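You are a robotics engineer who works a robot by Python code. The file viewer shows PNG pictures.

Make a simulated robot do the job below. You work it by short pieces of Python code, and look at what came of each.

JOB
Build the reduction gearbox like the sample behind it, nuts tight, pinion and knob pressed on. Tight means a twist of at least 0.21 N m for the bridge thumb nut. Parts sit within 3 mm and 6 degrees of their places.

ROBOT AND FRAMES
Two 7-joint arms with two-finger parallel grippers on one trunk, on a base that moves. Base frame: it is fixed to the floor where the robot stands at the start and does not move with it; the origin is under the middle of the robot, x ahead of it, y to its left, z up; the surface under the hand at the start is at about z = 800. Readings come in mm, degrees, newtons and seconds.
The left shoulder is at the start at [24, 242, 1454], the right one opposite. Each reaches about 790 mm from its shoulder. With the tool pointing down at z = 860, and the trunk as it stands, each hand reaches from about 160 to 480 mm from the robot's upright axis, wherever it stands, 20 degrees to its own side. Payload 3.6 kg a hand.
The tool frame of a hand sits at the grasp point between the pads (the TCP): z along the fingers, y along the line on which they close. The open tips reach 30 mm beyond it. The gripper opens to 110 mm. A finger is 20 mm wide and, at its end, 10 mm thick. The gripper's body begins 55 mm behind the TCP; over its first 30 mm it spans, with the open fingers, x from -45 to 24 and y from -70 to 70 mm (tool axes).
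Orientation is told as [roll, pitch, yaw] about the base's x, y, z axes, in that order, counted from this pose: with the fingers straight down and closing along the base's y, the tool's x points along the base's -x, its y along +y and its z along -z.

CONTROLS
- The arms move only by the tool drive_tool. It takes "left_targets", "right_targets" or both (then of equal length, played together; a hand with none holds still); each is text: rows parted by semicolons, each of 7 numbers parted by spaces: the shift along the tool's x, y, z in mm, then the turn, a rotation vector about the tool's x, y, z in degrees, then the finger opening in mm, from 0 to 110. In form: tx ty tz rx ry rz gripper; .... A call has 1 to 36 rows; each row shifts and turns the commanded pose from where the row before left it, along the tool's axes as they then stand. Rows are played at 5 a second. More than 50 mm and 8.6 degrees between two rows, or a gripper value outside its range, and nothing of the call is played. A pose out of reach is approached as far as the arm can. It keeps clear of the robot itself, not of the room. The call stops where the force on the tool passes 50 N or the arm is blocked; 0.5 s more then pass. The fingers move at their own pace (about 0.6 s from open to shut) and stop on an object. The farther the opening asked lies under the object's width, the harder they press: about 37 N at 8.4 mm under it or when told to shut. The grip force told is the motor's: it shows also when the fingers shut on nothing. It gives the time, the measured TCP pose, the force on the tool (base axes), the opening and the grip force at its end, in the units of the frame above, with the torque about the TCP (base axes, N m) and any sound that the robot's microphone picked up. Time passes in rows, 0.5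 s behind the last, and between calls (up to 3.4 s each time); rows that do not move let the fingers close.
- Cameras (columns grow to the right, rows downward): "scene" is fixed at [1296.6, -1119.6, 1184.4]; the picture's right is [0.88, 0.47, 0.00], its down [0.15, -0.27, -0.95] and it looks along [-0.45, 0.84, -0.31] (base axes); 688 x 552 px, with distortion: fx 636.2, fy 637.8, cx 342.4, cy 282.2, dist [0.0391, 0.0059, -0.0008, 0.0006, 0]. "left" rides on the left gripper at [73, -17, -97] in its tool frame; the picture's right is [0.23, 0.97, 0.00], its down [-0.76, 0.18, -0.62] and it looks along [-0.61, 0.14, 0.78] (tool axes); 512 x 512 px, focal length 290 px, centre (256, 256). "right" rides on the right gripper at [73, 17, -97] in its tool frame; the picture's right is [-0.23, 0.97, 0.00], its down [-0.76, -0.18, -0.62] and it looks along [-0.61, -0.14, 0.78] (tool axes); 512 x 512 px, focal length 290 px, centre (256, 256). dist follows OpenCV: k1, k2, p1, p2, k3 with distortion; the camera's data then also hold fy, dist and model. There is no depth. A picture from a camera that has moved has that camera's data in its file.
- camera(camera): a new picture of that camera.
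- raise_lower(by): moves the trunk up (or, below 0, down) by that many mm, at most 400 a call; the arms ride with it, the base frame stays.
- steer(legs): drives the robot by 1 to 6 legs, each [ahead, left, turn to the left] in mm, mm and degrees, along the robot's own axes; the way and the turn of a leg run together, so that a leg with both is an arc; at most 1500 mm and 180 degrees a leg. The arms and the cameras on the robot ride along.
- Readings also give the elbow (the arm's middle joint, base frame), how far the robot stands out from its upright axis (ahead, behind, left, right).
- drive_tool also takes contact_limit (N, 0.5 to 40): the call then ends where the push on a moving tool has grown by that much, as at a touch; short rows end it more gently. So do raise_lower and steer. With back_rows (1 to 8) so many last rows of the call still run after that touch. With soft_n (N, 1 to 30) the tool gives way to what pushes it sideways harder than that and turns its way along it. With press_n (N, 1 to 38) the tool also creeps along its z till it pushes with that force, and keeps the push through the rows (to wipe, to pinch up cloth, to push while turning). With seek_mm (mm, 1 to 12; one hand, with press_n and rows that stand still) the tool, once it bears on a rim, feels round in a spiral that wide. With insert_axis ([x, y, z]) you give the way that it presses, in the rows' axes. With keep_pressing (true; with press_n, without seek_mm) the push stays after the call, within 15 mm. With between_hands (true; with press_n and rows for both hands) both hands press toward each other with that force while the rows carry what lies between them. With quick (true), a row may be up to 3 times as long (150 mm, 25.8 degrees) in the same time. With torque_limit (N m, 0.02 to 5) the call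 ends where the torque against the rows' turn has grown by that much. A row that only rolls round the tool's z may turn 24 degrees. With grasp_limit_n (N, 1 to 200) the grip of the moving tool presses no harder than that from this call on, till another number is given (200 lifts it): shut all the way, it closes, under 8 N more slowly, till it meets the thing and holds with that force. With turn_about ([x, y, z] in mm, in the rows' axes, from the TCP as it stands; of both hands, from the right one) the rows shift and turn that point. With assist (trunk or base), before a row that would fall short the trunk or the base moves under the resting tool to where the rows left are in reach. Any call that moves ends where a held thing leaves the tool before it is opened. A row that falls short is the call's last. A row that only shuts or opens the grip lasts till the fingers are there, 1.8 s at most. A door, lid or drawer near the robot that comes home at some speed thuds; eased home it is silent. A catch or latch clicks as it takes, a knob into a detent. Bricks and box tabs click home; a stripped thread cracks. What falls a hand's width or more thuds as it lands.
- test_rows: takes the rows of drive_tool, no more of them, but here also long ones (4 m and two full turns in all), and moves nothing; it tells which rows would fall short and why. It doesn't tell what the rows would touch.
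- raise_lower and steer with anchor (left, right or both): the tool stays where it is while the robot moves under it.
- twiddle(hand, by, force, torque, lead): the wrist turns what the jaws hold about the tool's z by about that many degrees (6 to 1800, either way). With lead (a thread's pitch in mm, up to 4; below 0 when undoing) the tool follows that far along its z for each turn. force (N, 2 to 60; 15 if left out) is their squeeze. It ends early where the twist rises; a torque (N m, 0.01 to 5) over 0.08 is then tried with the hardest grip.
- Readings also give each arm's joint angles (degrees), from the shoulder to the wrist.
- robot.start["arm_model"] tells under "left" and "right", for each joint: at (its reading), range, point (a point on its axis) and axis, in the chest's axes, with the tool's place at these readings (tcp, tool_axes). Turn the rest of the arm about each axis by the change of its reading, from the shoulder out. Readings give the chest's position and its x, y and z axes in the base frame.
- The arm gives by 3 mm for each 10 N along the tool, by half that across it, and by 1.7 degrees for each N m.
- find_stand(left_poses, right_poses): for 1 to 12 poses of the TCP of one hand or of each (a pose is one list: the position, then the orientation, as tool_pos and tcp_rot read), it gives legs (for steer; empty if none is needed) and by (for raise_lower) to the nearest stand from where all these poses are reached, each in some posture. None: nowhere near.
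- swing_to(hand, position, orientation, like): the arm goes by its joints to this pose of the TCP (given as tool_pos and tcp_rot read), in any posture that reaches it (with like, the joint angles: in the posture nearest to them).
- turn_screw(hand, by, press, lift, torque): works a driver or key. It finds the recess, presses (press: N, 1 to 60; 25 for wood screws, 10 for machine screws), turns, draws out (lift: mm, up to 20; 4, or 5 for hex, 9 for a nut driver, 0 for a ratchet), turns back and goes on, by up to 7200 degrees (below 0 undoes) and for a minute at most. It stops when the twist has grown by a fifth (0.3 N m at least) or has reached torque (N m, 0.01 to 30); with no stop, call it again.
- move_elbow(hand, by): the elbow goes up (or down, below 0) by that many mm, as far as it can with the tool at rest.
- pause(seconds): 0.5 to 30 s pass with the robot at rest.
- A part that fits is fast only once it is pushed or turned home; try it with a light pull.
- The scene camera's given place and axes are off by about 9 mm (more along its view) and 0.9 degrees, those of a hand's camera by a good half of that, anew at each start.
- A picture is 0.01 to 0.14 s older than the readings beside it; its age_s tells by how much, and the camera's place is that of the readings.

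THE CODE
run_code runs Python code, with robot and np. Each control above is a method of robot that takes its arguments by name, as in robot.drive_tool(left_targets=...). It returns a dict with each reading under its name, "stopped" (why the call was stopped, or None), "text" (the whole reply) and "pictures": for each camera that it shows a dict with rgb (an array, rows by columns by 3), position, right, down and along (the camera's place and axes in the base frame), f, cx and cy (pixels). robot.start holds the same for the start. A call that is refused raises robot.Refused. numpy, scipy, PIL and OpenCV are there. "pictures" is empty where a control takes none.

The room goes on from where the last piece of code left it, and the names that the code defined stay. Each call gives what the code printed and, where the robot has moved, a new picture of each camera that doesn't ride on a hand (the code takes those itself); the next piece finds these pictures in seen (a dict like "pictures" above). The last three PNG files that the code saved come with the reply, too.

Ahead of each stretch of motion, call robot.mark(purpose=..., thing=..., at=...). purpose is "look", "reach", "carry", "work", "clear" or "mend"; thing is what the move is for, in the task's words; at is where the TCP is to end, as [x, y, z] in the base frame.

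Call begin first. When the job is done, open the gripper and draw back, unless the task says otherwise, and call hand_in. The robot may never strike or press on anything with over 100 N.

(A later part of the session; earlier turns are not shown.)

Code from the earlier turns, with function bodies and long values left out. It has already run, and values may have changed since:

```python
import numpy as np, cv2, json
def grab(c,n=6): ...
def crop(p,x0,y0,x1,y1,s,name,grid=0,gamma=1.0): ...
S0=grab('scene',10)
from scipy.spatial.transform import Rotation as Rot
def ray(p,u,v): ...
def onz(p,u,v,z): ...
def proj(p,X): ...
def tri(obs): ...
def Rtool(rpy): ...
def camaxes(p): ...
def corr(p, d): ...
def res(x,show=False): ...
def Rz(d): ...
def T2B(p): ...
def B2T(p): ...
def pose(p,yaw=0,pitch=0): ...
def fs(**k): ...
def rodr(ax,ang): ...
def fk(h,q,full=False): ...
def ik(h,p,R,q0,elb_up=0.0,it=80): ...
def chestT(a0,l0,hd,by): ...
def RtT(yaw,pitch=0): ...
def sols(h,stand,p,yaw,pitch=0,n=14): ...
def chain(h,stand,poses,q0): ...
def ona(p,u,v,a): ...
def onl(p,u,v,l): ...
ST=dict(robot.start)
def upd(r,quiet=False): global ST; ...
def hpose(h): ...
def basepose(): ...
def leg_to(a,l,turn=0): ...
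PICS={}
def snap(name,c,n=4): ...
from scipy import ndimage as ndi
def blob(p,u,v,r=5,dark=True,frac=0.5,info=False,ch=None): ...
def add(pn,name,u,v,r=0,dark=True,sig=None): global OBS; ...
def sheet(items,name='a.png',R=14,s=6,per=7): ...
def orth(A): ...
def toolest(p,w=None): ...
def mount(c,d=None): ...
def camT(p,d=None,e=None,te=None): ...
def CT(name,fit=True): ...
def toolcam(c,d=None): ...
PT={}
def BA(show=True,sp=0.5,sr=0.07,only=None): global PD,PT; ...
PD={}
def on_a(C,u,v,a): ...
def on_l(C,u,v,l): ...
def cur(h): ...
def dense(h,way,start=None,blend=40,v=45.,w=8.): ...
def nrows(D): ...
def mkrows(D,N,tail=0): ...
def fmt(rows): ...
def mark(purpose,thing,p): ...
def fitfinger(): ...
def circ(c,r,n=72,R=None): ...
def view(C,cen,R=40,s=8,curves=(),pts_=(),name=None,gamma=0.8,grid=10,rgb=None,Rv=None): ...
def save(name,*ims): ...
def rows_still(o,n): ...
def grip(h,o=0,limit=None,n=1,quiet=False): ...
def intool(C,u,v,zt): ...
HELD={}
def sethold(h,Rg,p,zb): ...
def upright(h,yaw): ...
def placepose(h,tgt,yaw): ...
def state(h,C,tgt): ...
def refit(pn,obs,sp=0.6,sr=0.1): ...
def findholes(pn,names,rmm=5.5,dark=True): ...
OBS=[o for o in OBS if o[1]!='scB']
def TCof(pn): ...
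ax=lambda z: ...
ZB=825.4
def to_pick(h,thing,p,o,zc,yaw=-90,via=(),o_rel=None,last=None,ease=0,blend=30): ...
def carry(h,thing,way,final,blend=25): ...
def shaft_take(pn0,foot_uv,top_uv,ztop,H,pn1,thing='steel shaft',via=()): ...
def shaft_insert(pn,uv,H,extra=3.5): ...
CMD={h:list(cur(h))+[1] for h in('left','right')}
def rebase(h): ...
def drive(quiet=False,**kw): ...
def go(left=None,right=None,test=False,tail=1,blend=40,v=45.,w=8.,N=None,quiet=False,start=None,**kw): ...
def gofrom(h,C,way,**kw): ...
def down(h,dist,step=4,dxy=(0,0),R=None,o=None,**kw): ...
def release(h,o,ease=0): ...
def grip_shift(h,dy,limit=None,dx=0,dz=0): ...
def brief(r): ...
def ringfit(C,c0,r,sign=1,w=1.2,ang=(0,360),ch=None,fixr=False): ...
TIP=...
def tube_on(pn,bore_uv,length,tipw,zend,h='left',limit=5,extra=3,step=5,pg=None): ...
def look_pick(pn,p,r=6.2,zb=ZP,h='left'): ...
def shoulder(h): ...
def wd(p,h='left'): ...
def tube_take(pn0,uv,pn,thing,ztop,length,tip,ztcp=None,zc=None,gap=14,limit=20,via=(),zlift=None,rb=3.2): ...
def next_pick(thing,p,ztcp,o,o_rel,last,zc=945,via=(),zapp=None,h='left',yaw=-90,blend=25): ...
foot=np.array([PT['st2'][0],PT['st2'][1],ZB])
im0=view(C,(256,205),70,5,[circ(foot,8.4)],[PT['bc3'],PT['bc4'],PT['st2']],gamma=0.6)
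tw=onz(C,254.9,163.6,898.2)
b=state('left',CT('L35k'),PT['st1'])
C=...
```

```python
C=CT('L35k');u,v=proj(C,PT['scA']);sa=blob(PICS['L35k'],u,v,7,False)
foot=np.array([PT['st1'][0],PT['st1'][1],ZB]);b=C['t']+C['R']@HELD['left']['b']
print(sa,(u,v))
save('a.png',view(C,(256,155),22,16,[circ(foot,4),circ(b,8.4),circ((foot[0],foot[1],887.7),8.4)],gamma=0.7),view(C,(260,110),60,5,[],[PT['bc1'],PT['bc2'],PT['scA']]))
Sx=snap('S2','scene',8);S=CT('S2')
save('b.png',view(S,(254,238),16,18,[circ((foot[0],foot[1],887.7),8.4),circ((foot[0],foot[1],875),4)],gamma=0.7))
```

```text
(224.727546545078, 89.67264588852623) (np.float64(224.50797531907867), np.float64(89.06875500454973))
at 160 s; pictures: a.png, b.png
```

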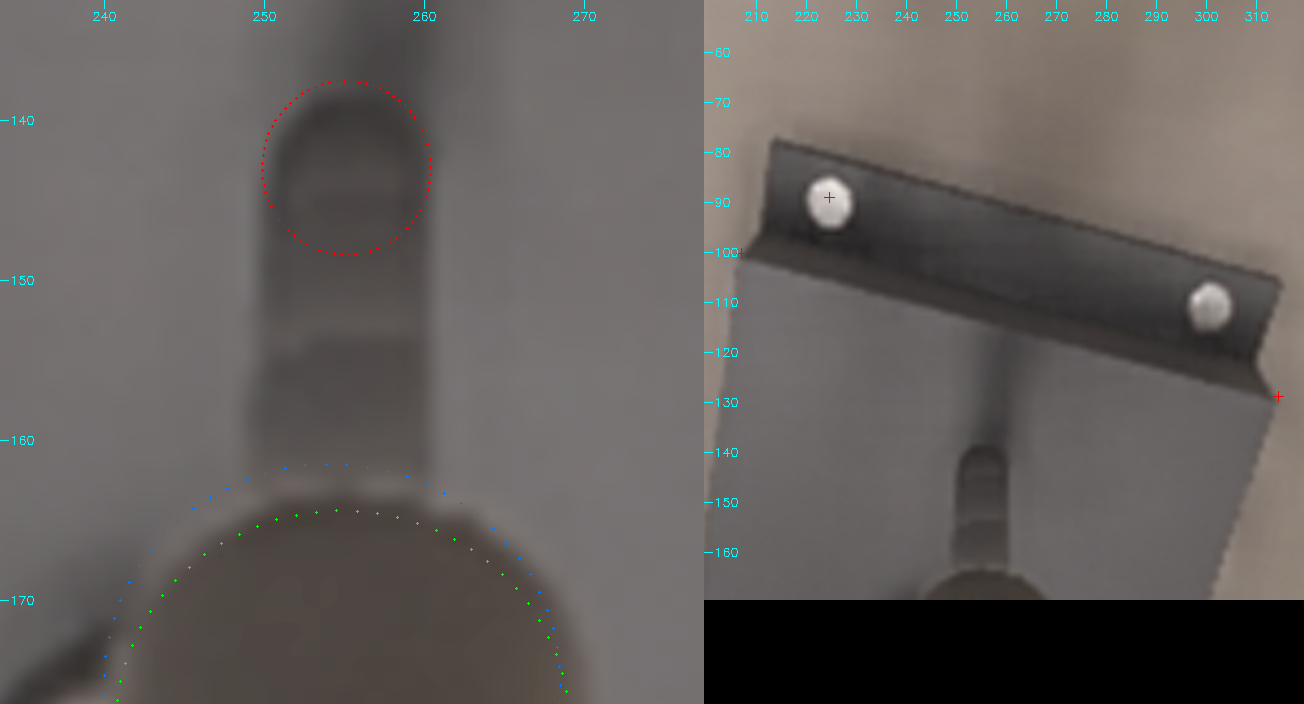

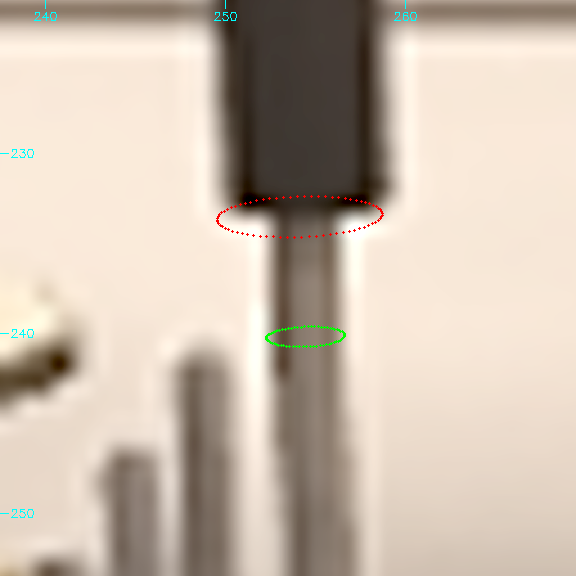

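```python
mark('mend','pillar',(470.5,-444.4,900))
r=down('left',65,5,dxy=(-0.8,1.1),contact_limit=8)
snap('L35m','left');b=state('left',CT('L35m'),PT['st1'])
crop(PICS['L35m'],130,60,400,330,2,'b.png',20,0.7);
if b[2]<828:
    p=np.array([739,-305.8,817.7])
    next_pick('blue gear',p,840,34,27,'pillar',zc=950,via=[(600,-335,935)],zapp=885)
    snap('L36','left');C=CT('L36');print(C['t'],C['R'].T@(p-C['t']))
    save('a.png',view(C,p,70,7,[circ(p,3.2),circ(p,10.3),circ(p-[0,0,11.5],28)],gamma=0.6))
```

```text
t 162.9 stopped: stopped in row 14 (left hand): the force on the tool changed by as much as was asked; the 
  left T [ 469.8 -441.6  910.1] rot [  0.2   0.  -89.8] F [ 2.1 -5.8  0.9] M [-0.1, -0.0, 0.0] open 17.3 g 20.5 q [38.0, 43.4, -83.8, 123.7, 71.8, -102.9, 56.9] elb [ 572.7 -173.8 1144.6]
bottom [ 470.7 -444.4  835.3] err [0.23, 0.06] tilt [0.23, -0.34]
at 163 s; pictures: scene, b.png
```

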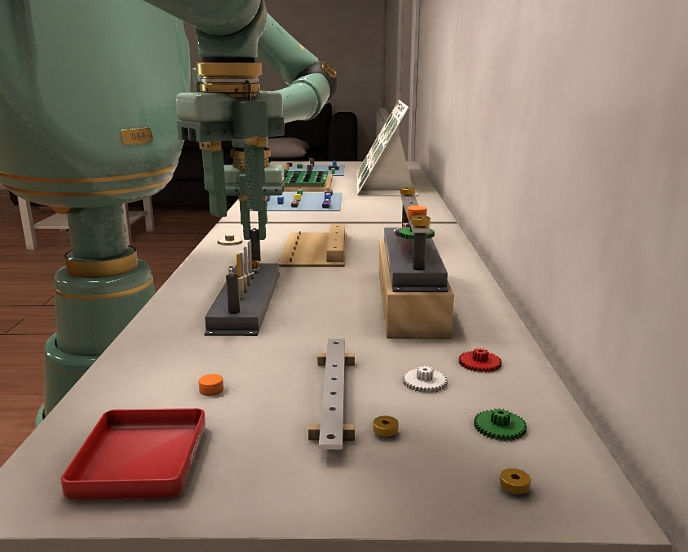

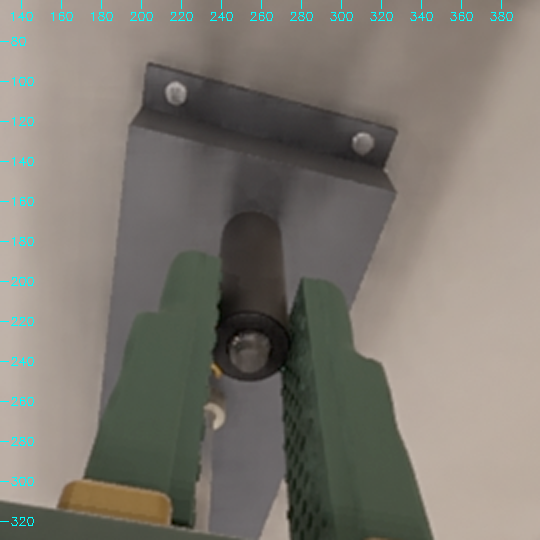

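```python
mark('carry','pillar',(470.5,-444.4,900))
r=down('left',13,4,dxy=(0.4,-1.2),contact_limit=9)
snap('L35n','left');b=state('left',CT('L35n'),PT['st1'])
if b[2]<828:
    p=np.array([739,-305.8,817.7])
    next_pick('blue gear',p,840,34,27,'pillar',zc=950,via=[(600,-335,935)],zapp=885)
    snap('L36','left');C=CT('L36');print(C['t'],C['R'].T@(p-C['t']))
    save('a.png',view(C,p,70,7,[circ(p,3.2),circ(p,10.3),circ(p-[0,0,11.5],28)],gamma=0.6))
```

```text
t 164.2 stopped: 
  left T [ 469.8 -442.7  897.5] rot [  0.1   0.1 -89.8] F [ 1.8 -2.7  3.5] M [-0.11, -0.06, 0.0] open 17.3 g 20.7 q [37.0, 42.8, -84.0, 121.6, 70.0, -101.2, 55.4] elb [ 566.3 -176.  1141.4]
bottom [ 470.3 -444.8  823.2] err [-0.22, -0.37] tilt [0.19, -0.2]
11 every row is in reach
rows 11 t 168.1 stopped: 
  left T [ 739.4 -304.6  838.1] rot [ -0.3   0.2 -89.8] F [ 0.   0.  -0.6] M [-0.0, -0.02, 0.03] open 34.2 g 0.0 q [39.2, 55.5, -70.6, 75.0, 86.2, -68.7, -15.7] elb [ 582.9 -126.3 1192.7]
[ 739.2 -304.9  837.9] [-1.  -0.1 20.2]
at 168 s; pictures: scene, a.png
```

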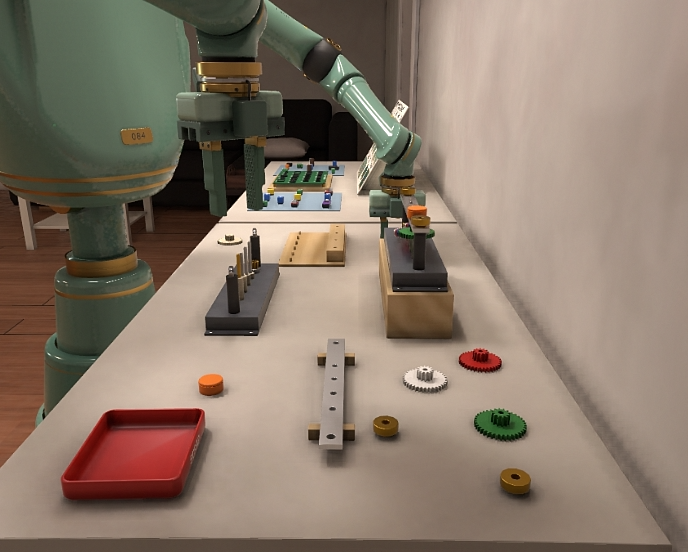

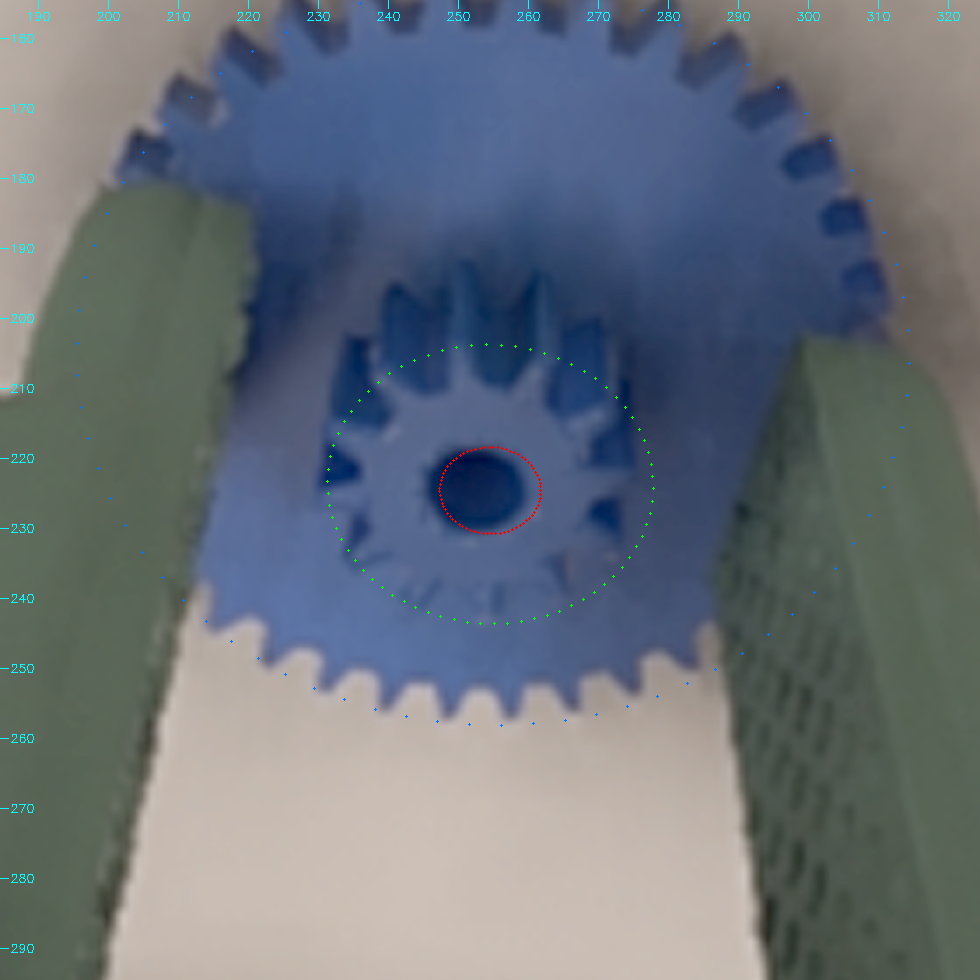

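```python
T=TCof('L36');q=onz(T,252.8,224.5,C['t'][2]-817.7);print(q)
grip_shift('left',q[1] if abs(q[1])>0.7 else 0,25)
snap('L37g','left');Cg=CT('L37g');ztb=Cg['t'][2]-817.7
sethold('left',Cg['R'],(q[0],0,ztb),ztb+17.4)
a0,l0,hd=basepose();SB=(175,-720,35)
pr=Rz(-SB[2])@np.array([744.5-SB[0],-854-SB[1],0]);pa=np.array([a0,l0,0])+Rz(hd)@pr;pa[2]=930;ya=-90-SB[2]+hd;print(pa,ya)
t,R=CMD['left'][:2]
mark('carry','blue gear',(520,-420,1010))
ACTIVE=['left','right']
wl=[((t[0],t[1],890),R),((610,-345,985),R),((520,-420,1010),R)];wr=[(pa,ya,34)]
r=go(left=wl,right=wr,test=True,blend=40)
if 'every row' in r['text'] and ST['left_opening']>12:
    go(left=wl,right=wr,blend=40)
    snap('L37','left');snap('R11','right')
    save('a.png',view(Cg,(255,205),70,4),view(CT('L37'),(255,205),70,4));crop(PICS['L37'],0,0,512,400,2,'b.png',20);crop(PICS['R11'],0,0,512,400,2,'c.png',20)
```

```text
[-1.1 -0.9 20.2]
t 169.2 stopped: 
  left T [ 738.8 -304.8  839.5] rot [  0.1   0.2 -89.7] F [-0.8  0.2  1.1] M [-0.0, -0.03, 0.0] open 15.7 g 21.3 q [39.1, 55.8, -70.7, 75.9, 85.5, -68.6, -14.9] elb [ 582.6 -124.1 1191.1]
[  248.8 -1009.5   930. ] -159.5
19 every row is in reach
rows 19 t 173.4 stopped: 
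  left T [ 519.1 -420.6 1010.7] rot [  0.1   0.2 -89.7] F [ 0.4  0.3 -1.1] M [0.0, 0.01, -0.03] open 15.6 g 21.7 q [51.0, 54.7, -78.0, 135.3, 93.5, -110.6, 58.3] elb [ 604.4 -141.  1212.9]
  right T [  249.8 -1008.    930.6] rot [   0.1    0.3 -159.7] F [0.4 1.4 1. ] M [-0.02, -0.01, -0.04] open 34.9 g 0.1 q [76.6, 67.8, -111.9, 92.3, -116.0, 62.9, -43.0] elb [  22.4 -958.8 1294.4]
at 173 s; pictures: scene, a.png, b.png, c.png
```

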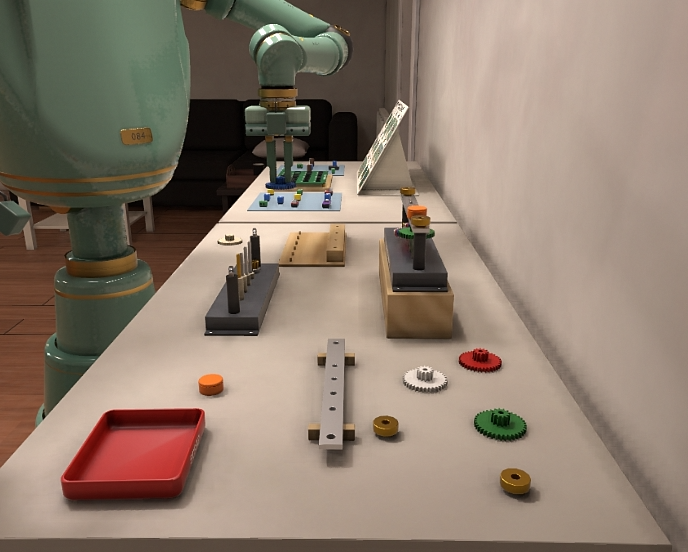

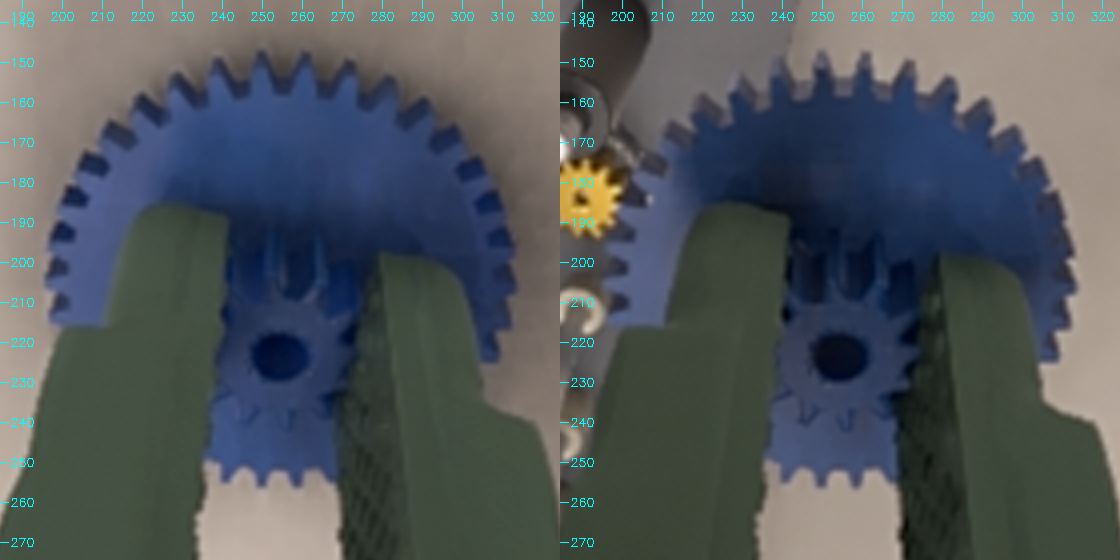

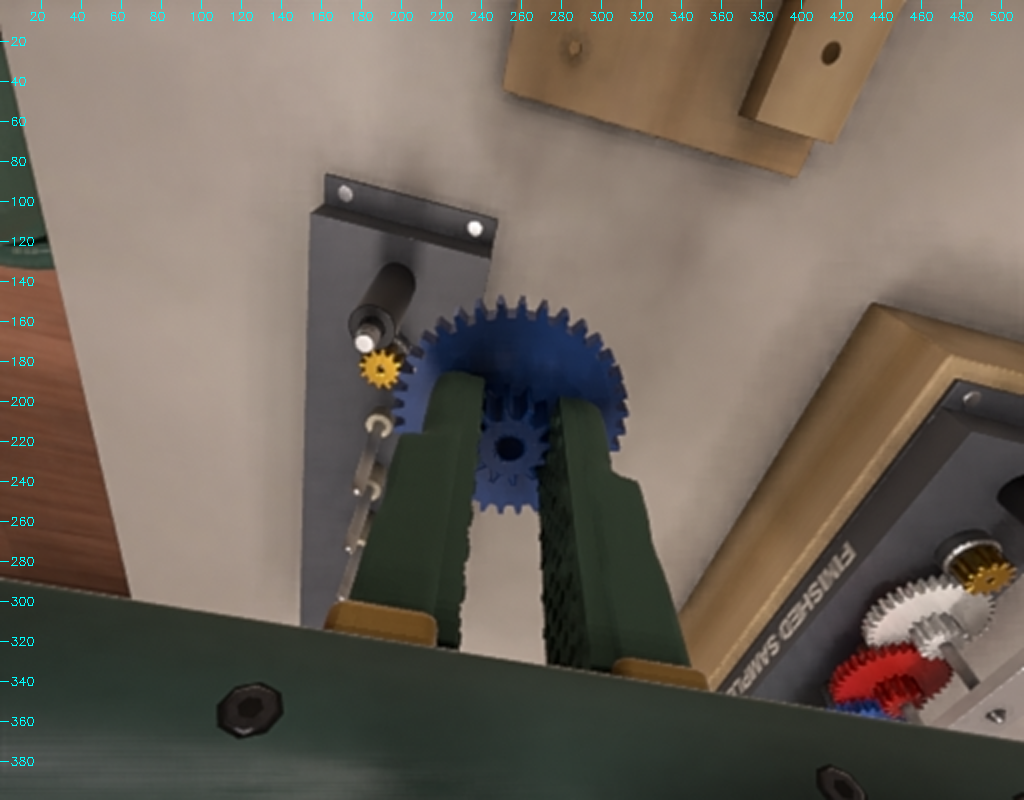

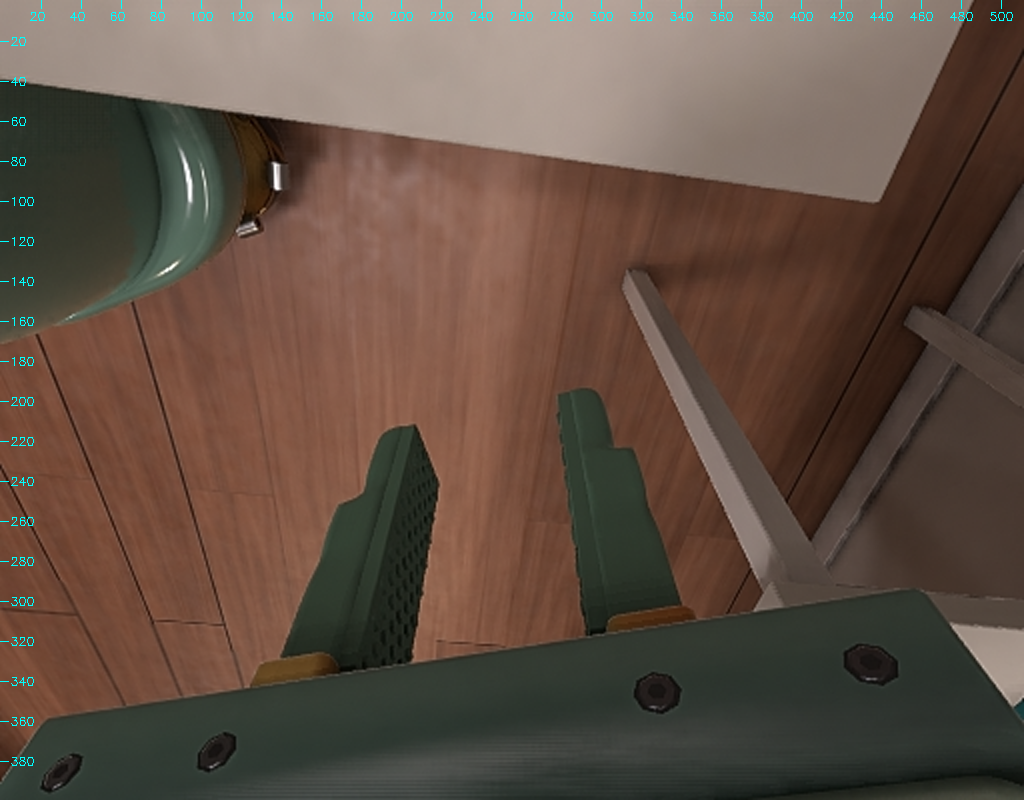

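```python
def arc_to(a,l,hd1):
    a0,l0,hd=basepose();th=hd1-hd;d=Rz(hd+th/2).T@np.array([a-a0,l-l0,0]);k=np.radians(th/2)/np.sin(np.radians(th/2)) if abs(th)>1e-3 else 1
    return [round(float(d[0]*k),1),round(float(d[1]*k),1),round(float(th),1)]
lg=arc_to(171,-720,35);print(lg)
b0=basepose()
mark('reach','white gear',(744.5,-854,839))
r=upd(robot.steer(legs=[lg]));b1=basepose();print(b1,ST['stands out'])
def ride(b0,b1):
    M=Rz(b1[2]-b0[2])
    for h in CMD:
        t,R,n=CMD[h];t=M@(t-[b0[0],b0[1],0])+[b1[0],b1[1],0];R=M@R;tm,Rm=cur(h)
        print(h,'cmd-meas',t-tm,np.degrees(Rot.from_matrix(R@Rm.T).as_rotvec()))
        CMD[h]=[t+0.6*(tm-t),R@Rot.from_rotvec(0.4*Rot.from_matrix(R.T@Rm).as_rotvec()).as_matrix(),2]
ride(b0,b1)
snap('R12','right');snap('L38','left');crop(PICS['R12'],0,0,512,400,2,'a.png',20);crop(PICS['L38'],0,0,512,400,2,'b.png',20);
```

```text
[-5.4, -309.5, 69.5]
t 176.8 stopped: 
  left T [ 283.6 -398.9 1010.6] rot [  0.1   0.2 -21.3] F [ 0.4 -0.4 -0.4] M [0.0, -0.01, -0.01] open 15.6 g 21.2 q [50.9, 54.7, -77.9, 135.3, 93.5, -110.6, 58.2] elb [  58.  -216.7 1214.2]
  right T [ 734.3 -864.5  930.1] rot [  0.1   0.2 -90.9] F [ 0.  0. -1.] M [0.05, 0.03, 0.02] open 34.9 g 0.1 q [76.7, 67.8, -112.0, 92.3, -116.1, 62.9, -43.1] elb [  603.5 -1058.1  1293.2]
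(np.float64(167.2558183957204), np.float64(-722.6011771459952), 34.3) [468.0, 293.0, 546.0, 588.0]
left cmd-meas [-0.4  1.1 -0. ] [-0.1 -0.1  0.3]
right cmd-meas [0.1 2.6 0.6] [-0.   0.   0.1]
at 177 s; pictures: scene, a.png, b.png
```

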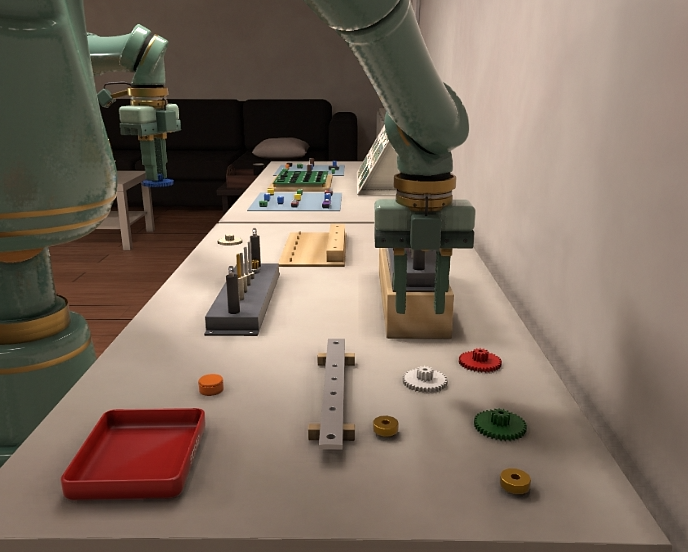

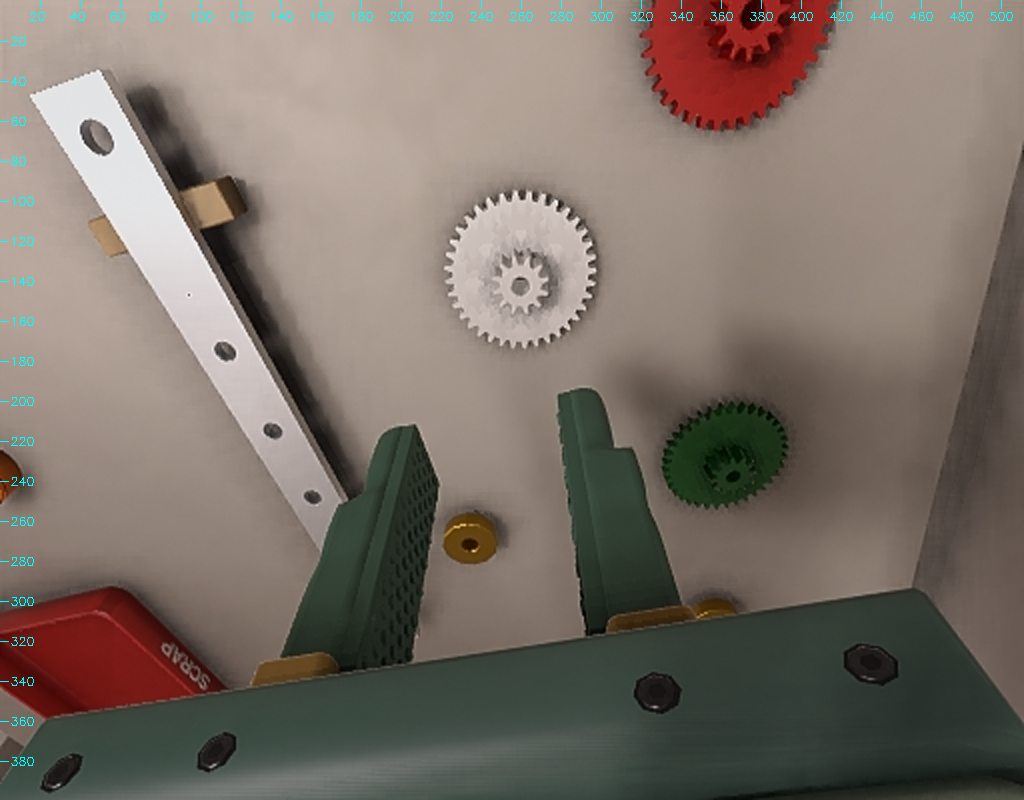

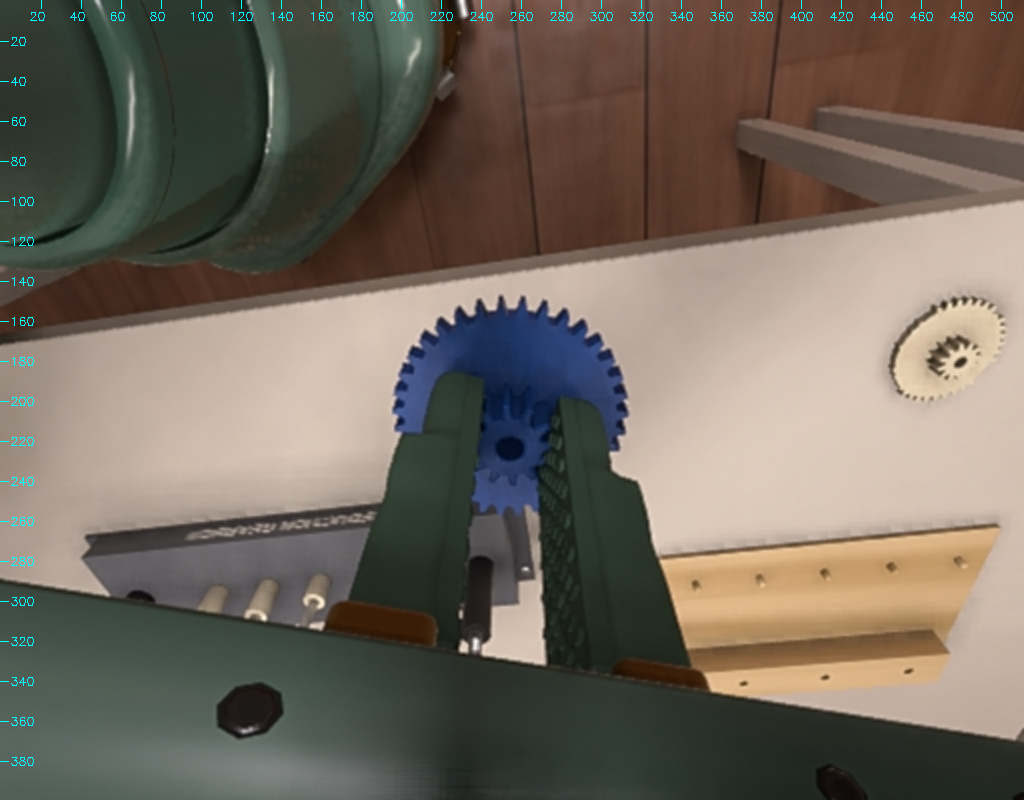

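```python
n0=len(OBS)
add('R12','white',260.2,143,7);add('R12','green',366.5,238,5);add('S0','green',500.2,411.8,4);add('R12','nut1',235.2,272.3,6);add('R12','br1',48.5,68.3,13);add('R12','br2',112.5,175.3,8);add('R12','br3',136.7,215,8);add('R12','br4',156.3,248.3,7)
add('L38','cream',480.3,181,5)
sheet(OBS[n0:],'b.png',per=5,s=7)
BA(False);print({n:PT[n] for n in('white','green','red','nut1','br1','br2','br3','br4','br5','br6','cream')},PD['R12'])
S=CT('S0');print('nut2',onz(S,*blob(S0,515,476,7),PT['nut1'][2]));print('knob',tri([(CT('R3'),146.3,183.3),(S,211,380.5),(CT('R4'),84.5,272)]))
print(shoulder('right'),[wd(p,'right') for p in[(824,-798,838),(817,-955,838),(808,-1065,833),(479,-878,870),(470,-444,930)]])
```

```text
cost 39.0 {'left': [0.49, 0.75, 10.65, 0.33, -0.01, -0.55], 'right': [4.41, -3.24, -5.02, -0.35, 0.13, 0.2], 'scene': [0.62, 4.56, -0.9, -0.66, 0.46, 0.31]}
{'white': array([ 745.2, -853.5,  816.6]), 'green': array([ 818.3, -958.2,  816.9]), 'red': array([ 825.6, -797.8,  817. ]), 'nut1': array([ 690.2, -972.3,  811.6]), 'br1': array([ 630.3, -777.9,  818.6]), 'br2': array([ 630.8, -849. ,  818.6]), 'br3': array([ 631.1, -885. ,  818.5]), 'br4': array([ 631.4, -921. ,  818.6]), 'br5': array([ 631.5, -957. ,  818.7]), 'br6': array([  631.8, -1013. ,   818.7]), 'cream': array([ 370. , -178.1,  816.7])} [ 0.   0.3  0.2  0.   0.  -0. ]
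nut2 [  808.5 -1066.9   811.6]
knob (array([ 478.2, -877. ,  810.9]), [0.85, 0.12, 0.96])
[ 336.  -901.3 1342.7] [590, 577, 593, 318, 526]
at 177 s; pictures: b.png
```

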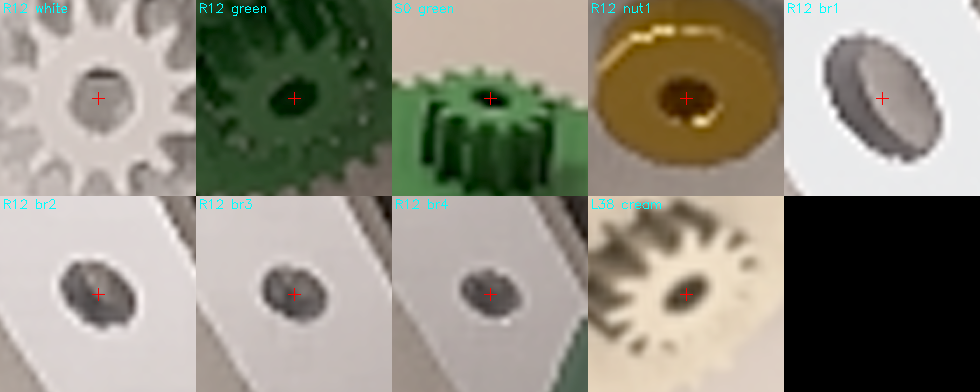

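```python
ACTIVE=['right']
def trunk(by):
    r=upd(robot.raise_lower(by=by))
    for h in CMD:
        t,R,n=CMD[h];tm,_=cur(h);t=t+[0,0,by];print(h,'cmd-meas',t-tm);CMD[h]=[t+np.array([0.3,0.3,0.7])*(tm-t),R,n]
trunk(-40)
p=PT['white']
go(right=[((p[0],p[1],868),-90,34),((p[0],p[1],839.5),-90,34)],blend=12,v=35)
def look_gear(pn,p,h='right'):
    snap(pn,h);C=CT(pn);print(C['t'],C['R'].T@(p-C['t']))
    save('a.png',view(C,p,45,10,[circ(p,3.2),circ(p,10.3)],gamma=0.8));return C
C=look_gear('R13',p)
```

```text
t 178.0 stopped: 
  right T [ 733.6 -865.6  891.9] rot [  0.1   0.2 -90.9] F [-0.  -0.4 -0.7] M [-0.01, -0.0, -0.01] open 34.9 g 0.1 q [57.9, 70.2, -86.1, 94.3, -125.5, 72.1, -47.2] elb [  589.1 -1073.2  1228.2]
left cmd-meas [-0.3 -0.4 -0.2]
right cmd-meas [ 0.8  1.1 -1.3]
rows 4 t 179.2 stopped: 
  right T [ 744.4 -852.6  838.1] rot [ -0.1   0.2 -90.2] F [-0.7 -0.7 -0.9] M [0.05, 0.03, 0.0] open 34.9 g 0.0 q [53.9, 62.2, -86.4, 82.5, -123.9, 66.3, -49.2] elb [  599.6 -1039.8  1195.3]
[ 745.4 -853.4  838. ] [-0.2 -0.1 21.4]
at 179 s; pictures: scene, a.png
```

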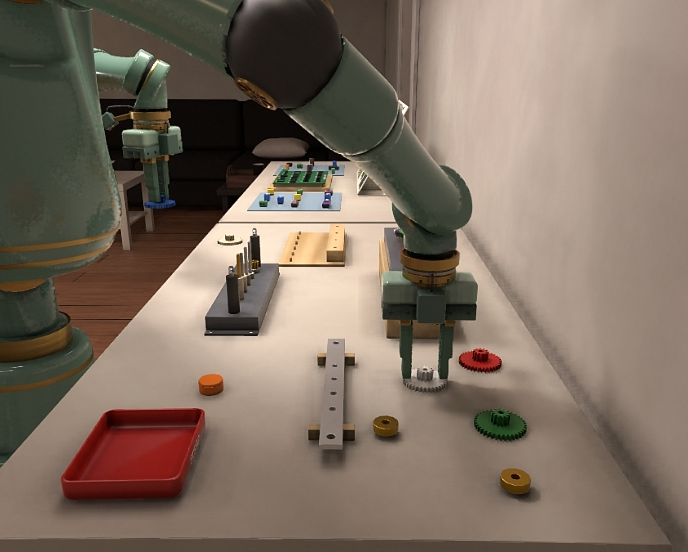

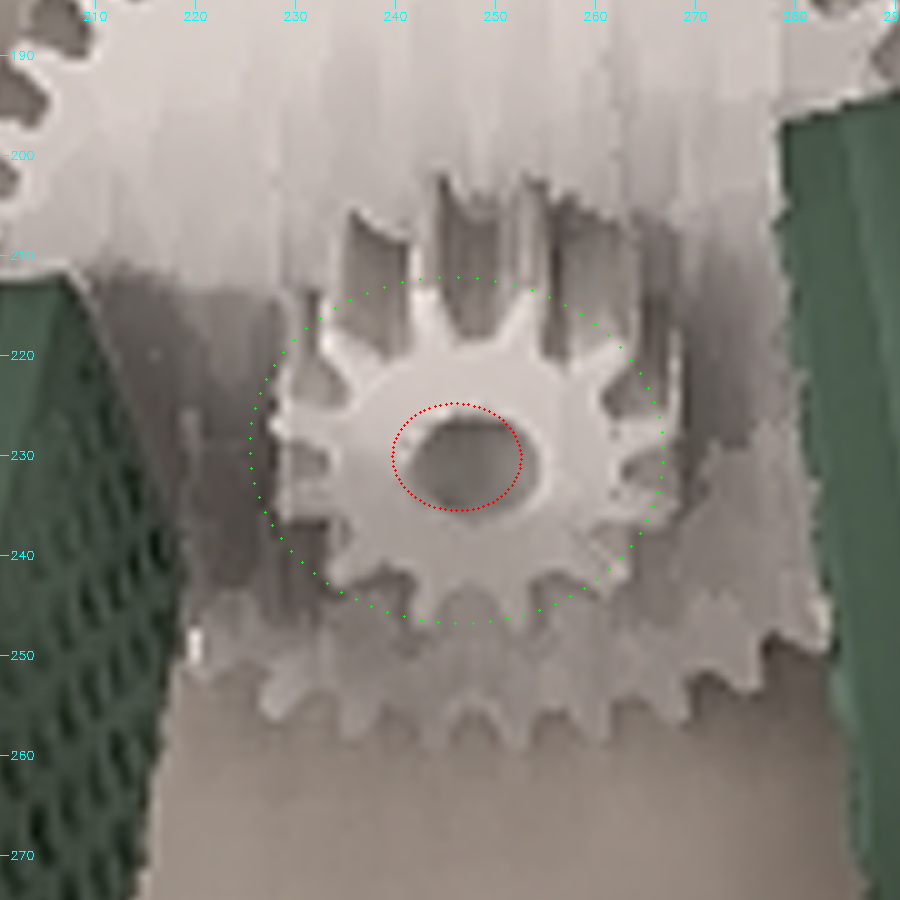

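```python
def phase(C,c,r,n,ang,ch=None,sign=1):
    """angle (deg, in C's frame) of a tooth, mod 360/n"""
    im=C['rgb'].astype(np.float32);g=im.mean(2) if ch is None else im@np.array(ch,np.float32)
    th=np.radians(np.arange(ang[0],ang[1],0.25));P=np.array(c)+r*np.stack([np.cos(th),np.sin(th),0*th],1)
    uv=proj(C,P).astype(np.float32);s_=sign*cv2.remap(g,uv[None,:,0],uv[None,:,1],cv2.INTER_CUBIC)[0]
    s_=(s_-ndi.uniform_filter1d(s_,int(4*360/n),mode='reflect'))*np.hanning(len(th))
    z=(s_*np.exp(1j*n*th)).sum();best=max(range(max(6,n-8),n+9),key=lambda k:abs((s_*np.exp(1j*k*th)).sum()))
    return round(float(np.degrees(np.angle(z))/n%(360/n)),2),round(float(abs(z)/len(th)),1),best
def teeth(c,r,n,ph): 
    th=np.radians(ph+np.arange(n)*360/n);return np.array(c)+r*np.stack([np.cos(th),np.sin(th),0*th],1)
C12=CT('R12');print('white on table',phase(C12,PT['white']-[0,0,10.8],26.8,36,(0,360)),'hub',phase(C12,PT['white'],9,12,(0,360)))
print('pinion',phase(CT('L25i'),(470.2,-479.2,846),9,12,(0,360),ch=(1,0,-1)),phase(CT('L37'),(470.2,-479.2,846),9,12,(0,360),ch=(1,0,-1)))
T=TCof('R13');q=onz(T,247.8,231.2,C['t'][2]-816.8);print(q)
grip_shift('right',q[1] if abs(q[1])>0.7 else 0,25)
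snap('R14g','right');Cg=CT('R14g');T=TCof('R14g');zt=Cg['t'][2]-816.8
q=ringfit(T,(q[0],0,zt),3.2);print(q);q=q[0]
cw=Cg['t']+Cg['R']@q-[0,0,10.8];ph=phase(Cg,cw,26.8,36,(30,150));print(ph)
save('a.png',view(Cg,(247,215),60,8,[teeth(cw,27.8,36,ph[0]),circ(cw+[0,0,10.8],3.2)]))
```

```text
white on table (9.73, 14.0, 36) hub (29.67, 7.8, 12)
pinion (28.67, 4.3, 13) (4.53, 1.5, 11)
[-0.8  0.5 21.2]
t 180.4 stopped: 
  right T [ 744.7 -852.5  838.4] rot [ -0.1   0.2 -90.2] F [ 0.1  0.6 -0.1] M [-0.02, 0.0, -0.03] open 15.8 g 21.4 q [54.0, 62.1, -86.4, 82.5, -123.8, 66.4, -49.4] elb [  599.6 -1039.8  1195.3]
(array([-0.9,  0.1, 21.5]), 3.06, 0.2, 48)
(9.98, 16.8, 37)
at 180 s; pictures: scene, a.png
```

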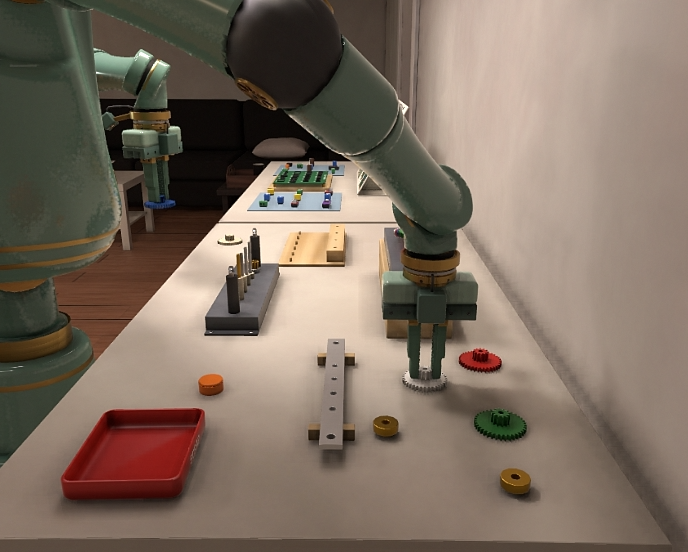

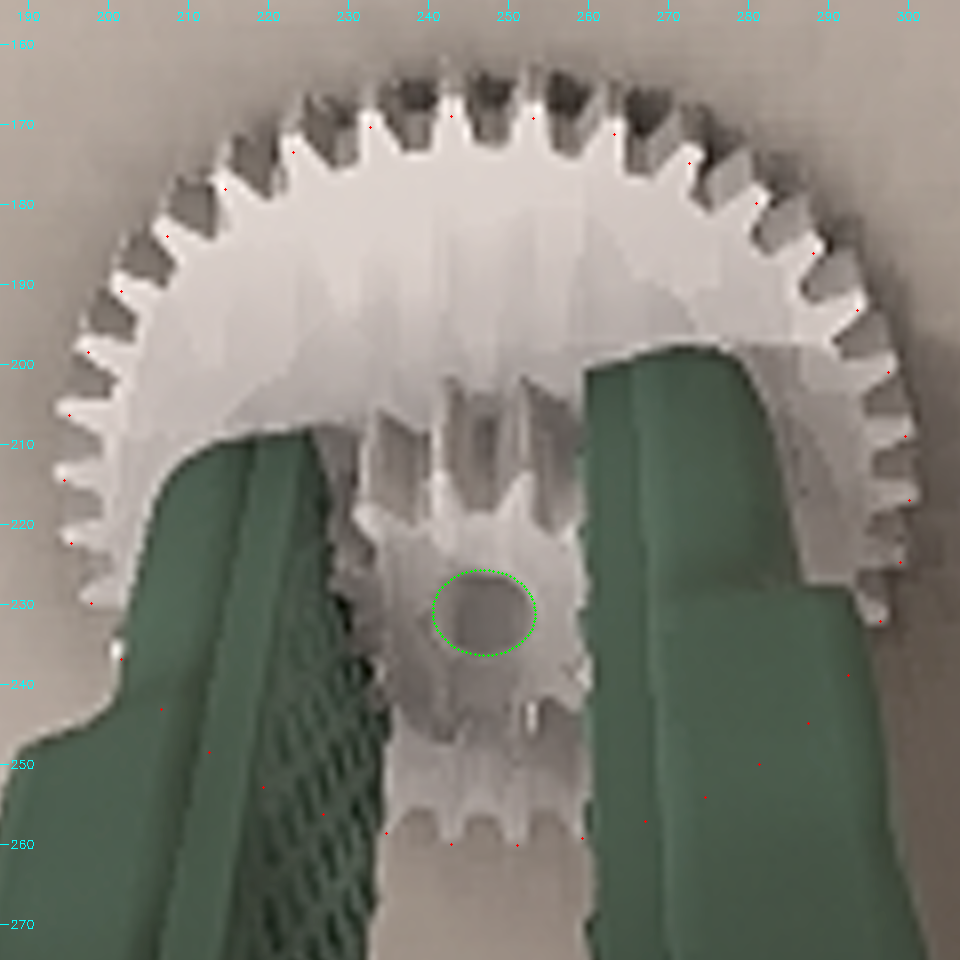

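```python
GH=16.8
def gear_hold(h,Cg,q,ph):
    sethold(h,Cg['R'],q,q[2]+GH);HELD[h]['yaw0']=np.degrees(np.arctan2(-Cg['R'][1,0],-Cg['R'][0,0]));HELD[h]['ph']=ph
def gear_yaw(h,want,near):
    y=HELD[h]['yaw0']+want-HELD[h]['ph'];return y+10*np.round((near-y)/10)
gear_hold('right',Cg,q,ph[0]);yw=gear_yaw('right',5.0,-87);print(HELD['right'],yw)
t,R=CMD['right'][:2];tip=TIP[1];tp,Rp=placepose('right',(tip[0],tip[1],tip[2]+9),yw)
way=[((t[0],t[1],890),R),((620,-790,935),Rp),((545,-560,958),Rp),((tp[0],tp[1],958),Rp),(tp,Rp)]
carry('right','white gear',way,(tip[0],tip[1],875),blend=28)
snap('R15','right');C=CT('R15');state('right',C,tip)
crop(PICS['R15'],100,0,400,280,3,'b.png',20);
save('a.png',view(C,(240,100),100,5,[circ((tip[0],tip[1],ZB+11),6.2),circ((470.2,-479.2,846),10.3)],[PT['st1'],PT['mtip']]))
```

```text
{'d': array([-0.,  0.,  1.]), 'b': array([-0.9,  0.1, 38.3]), 'yaw0': np.float64(-90.19362792081115), 'ph': 9.98} -85.17362792081116
14 every row is in reach
rows 14 t 183.7 stopped: 
  right T [ 470.6 -513.9  940.6] rot [  0.1   0.1 -85.3] F [-0.4 -0.4  0.3] M [-0.03, 0.0, -0.04] open 15.8 g 21.7 q [69.2, 12.6, -94.3, 97.7, -146.5, 101.2, -4.5] elb [ 595.5 -771.6 1175.6]
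bottom [ 470.5 -515.5  902. ] err [-0.06, -0.11] tilt [0.21, 0.02]
at 184 s; pictures: scene, b.png, a.png
```

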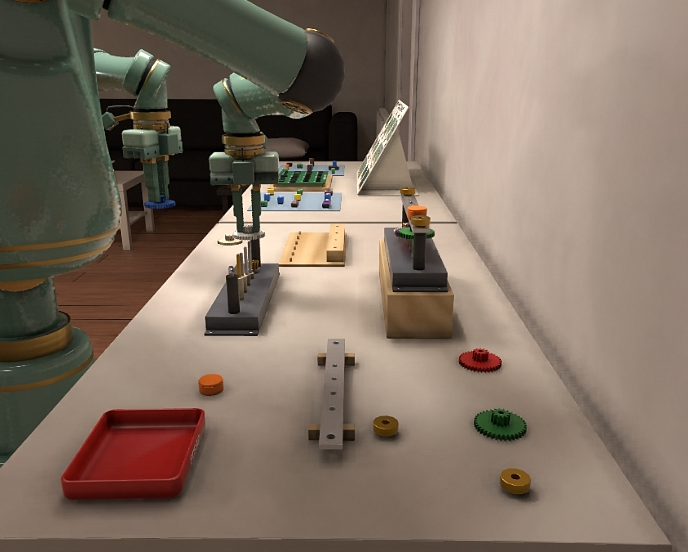

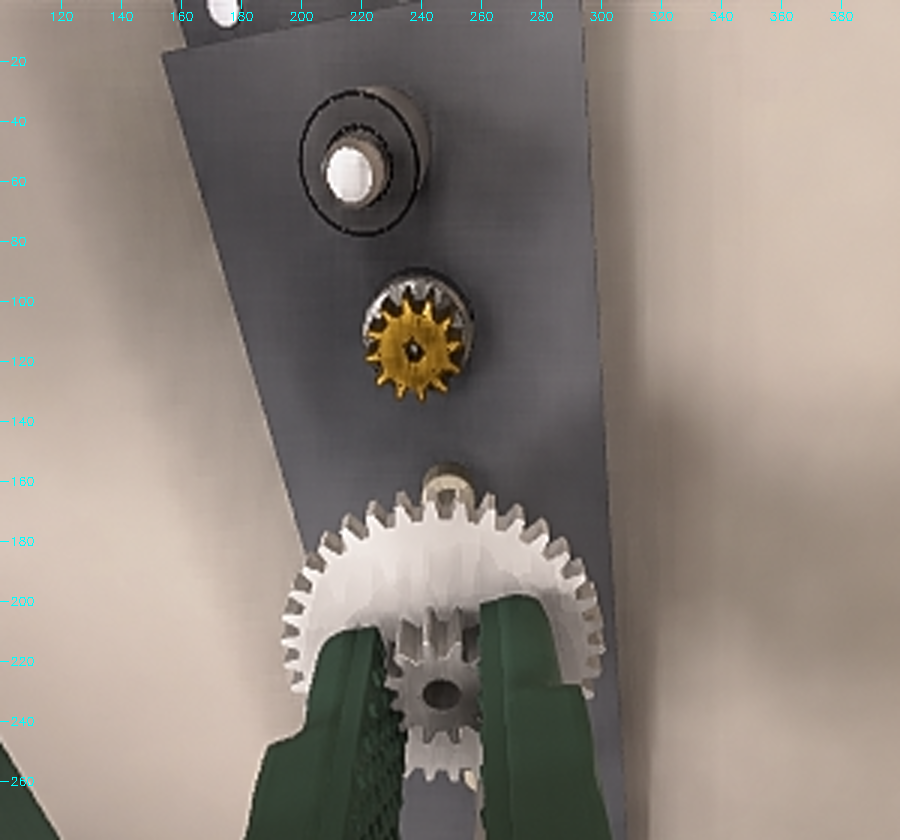

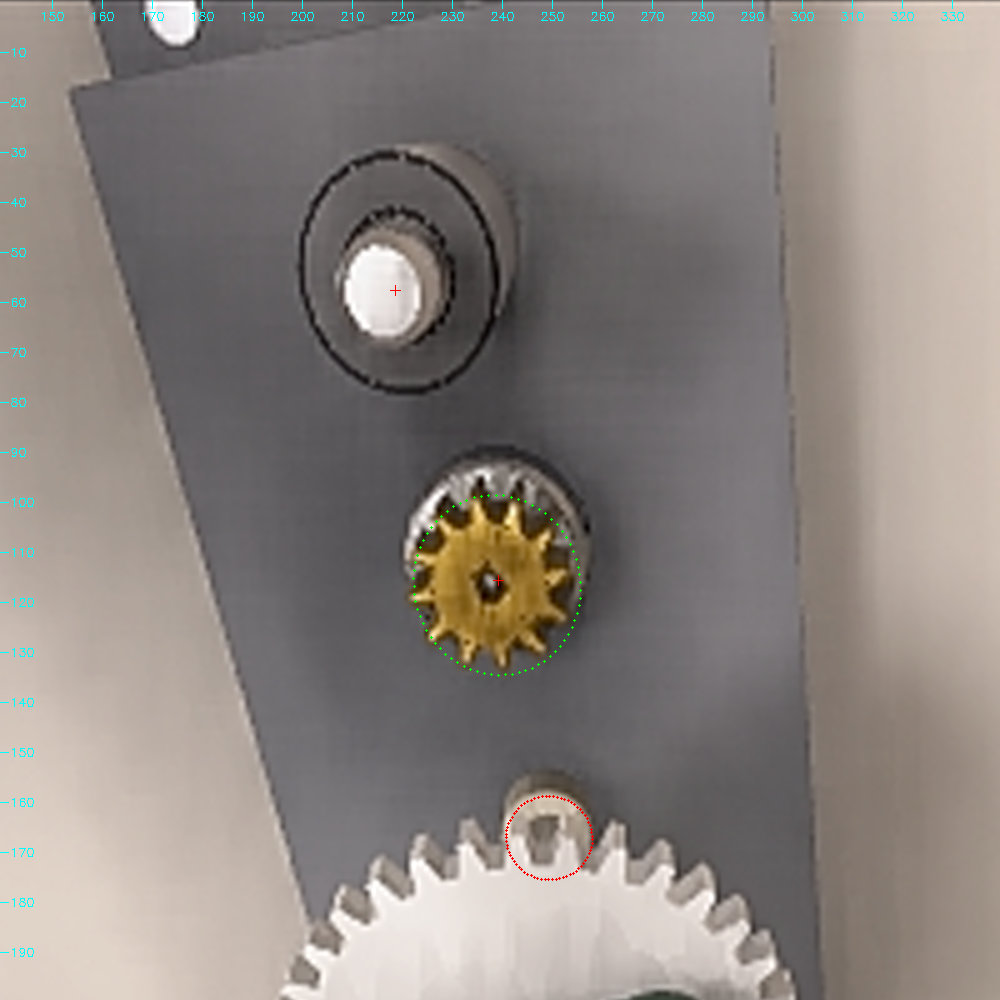

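```python
st_=np.array(blob(PICS['R15'],216,57.7,12,False))
C=refit('R15',[('st1',st_),('mtip',np.array((237.7,115.7))),('bc1',np.array((153.7,17.3))),(np.array([*PT['h1'][:2],ZB+11]),np.array((248.5,166.9)))],sp=0.8,sr=0.12)
b=state('right',C,tip);T=TCof('R15');q2=ringfit(T,q,3.2);print(q2,q)
pc=onz(C,237.6,116.3,846);print('pinion',pc,phase(C,pc,9,12,(0,360),ch=(1,0,-1)))
cw=C['t']+C['R']@q2[0]-[0,0,10.8];print('wheel',phase(C,cw,26.8,36,(30,150)),phase(C,cw,27.3,36,(30,150)))
save('a.png',view(C,(238,116),25,12,[teeth(pc,10,12,0)]),view(C,(247,185),40,8,[teeth(cw,27.8,36,5)]))
```

```text
R15 pose corr [0.84, -0.07, 0.46, 0.04, -0.02, -0.17] res px [0.1, 0.1, 0.1, -0.1, 0.1, -0.2, -0.3, 0.3]
bottom [ 471.4 -515.6  902.5] err [0.78, -0.16] tilt [0.23, 0.06]
(array([-0.8, -0.1, 21.5]), 3.1, 0.06, 48) [-0.9  0.1 21.5]
pinion [ 470.4 -478.7  846. ] (29.92, 10.1, 12)
wheel (4.19, 15.8, 37) (4.31, 15.7, 37)
at 184 s; pictures: a.png
```

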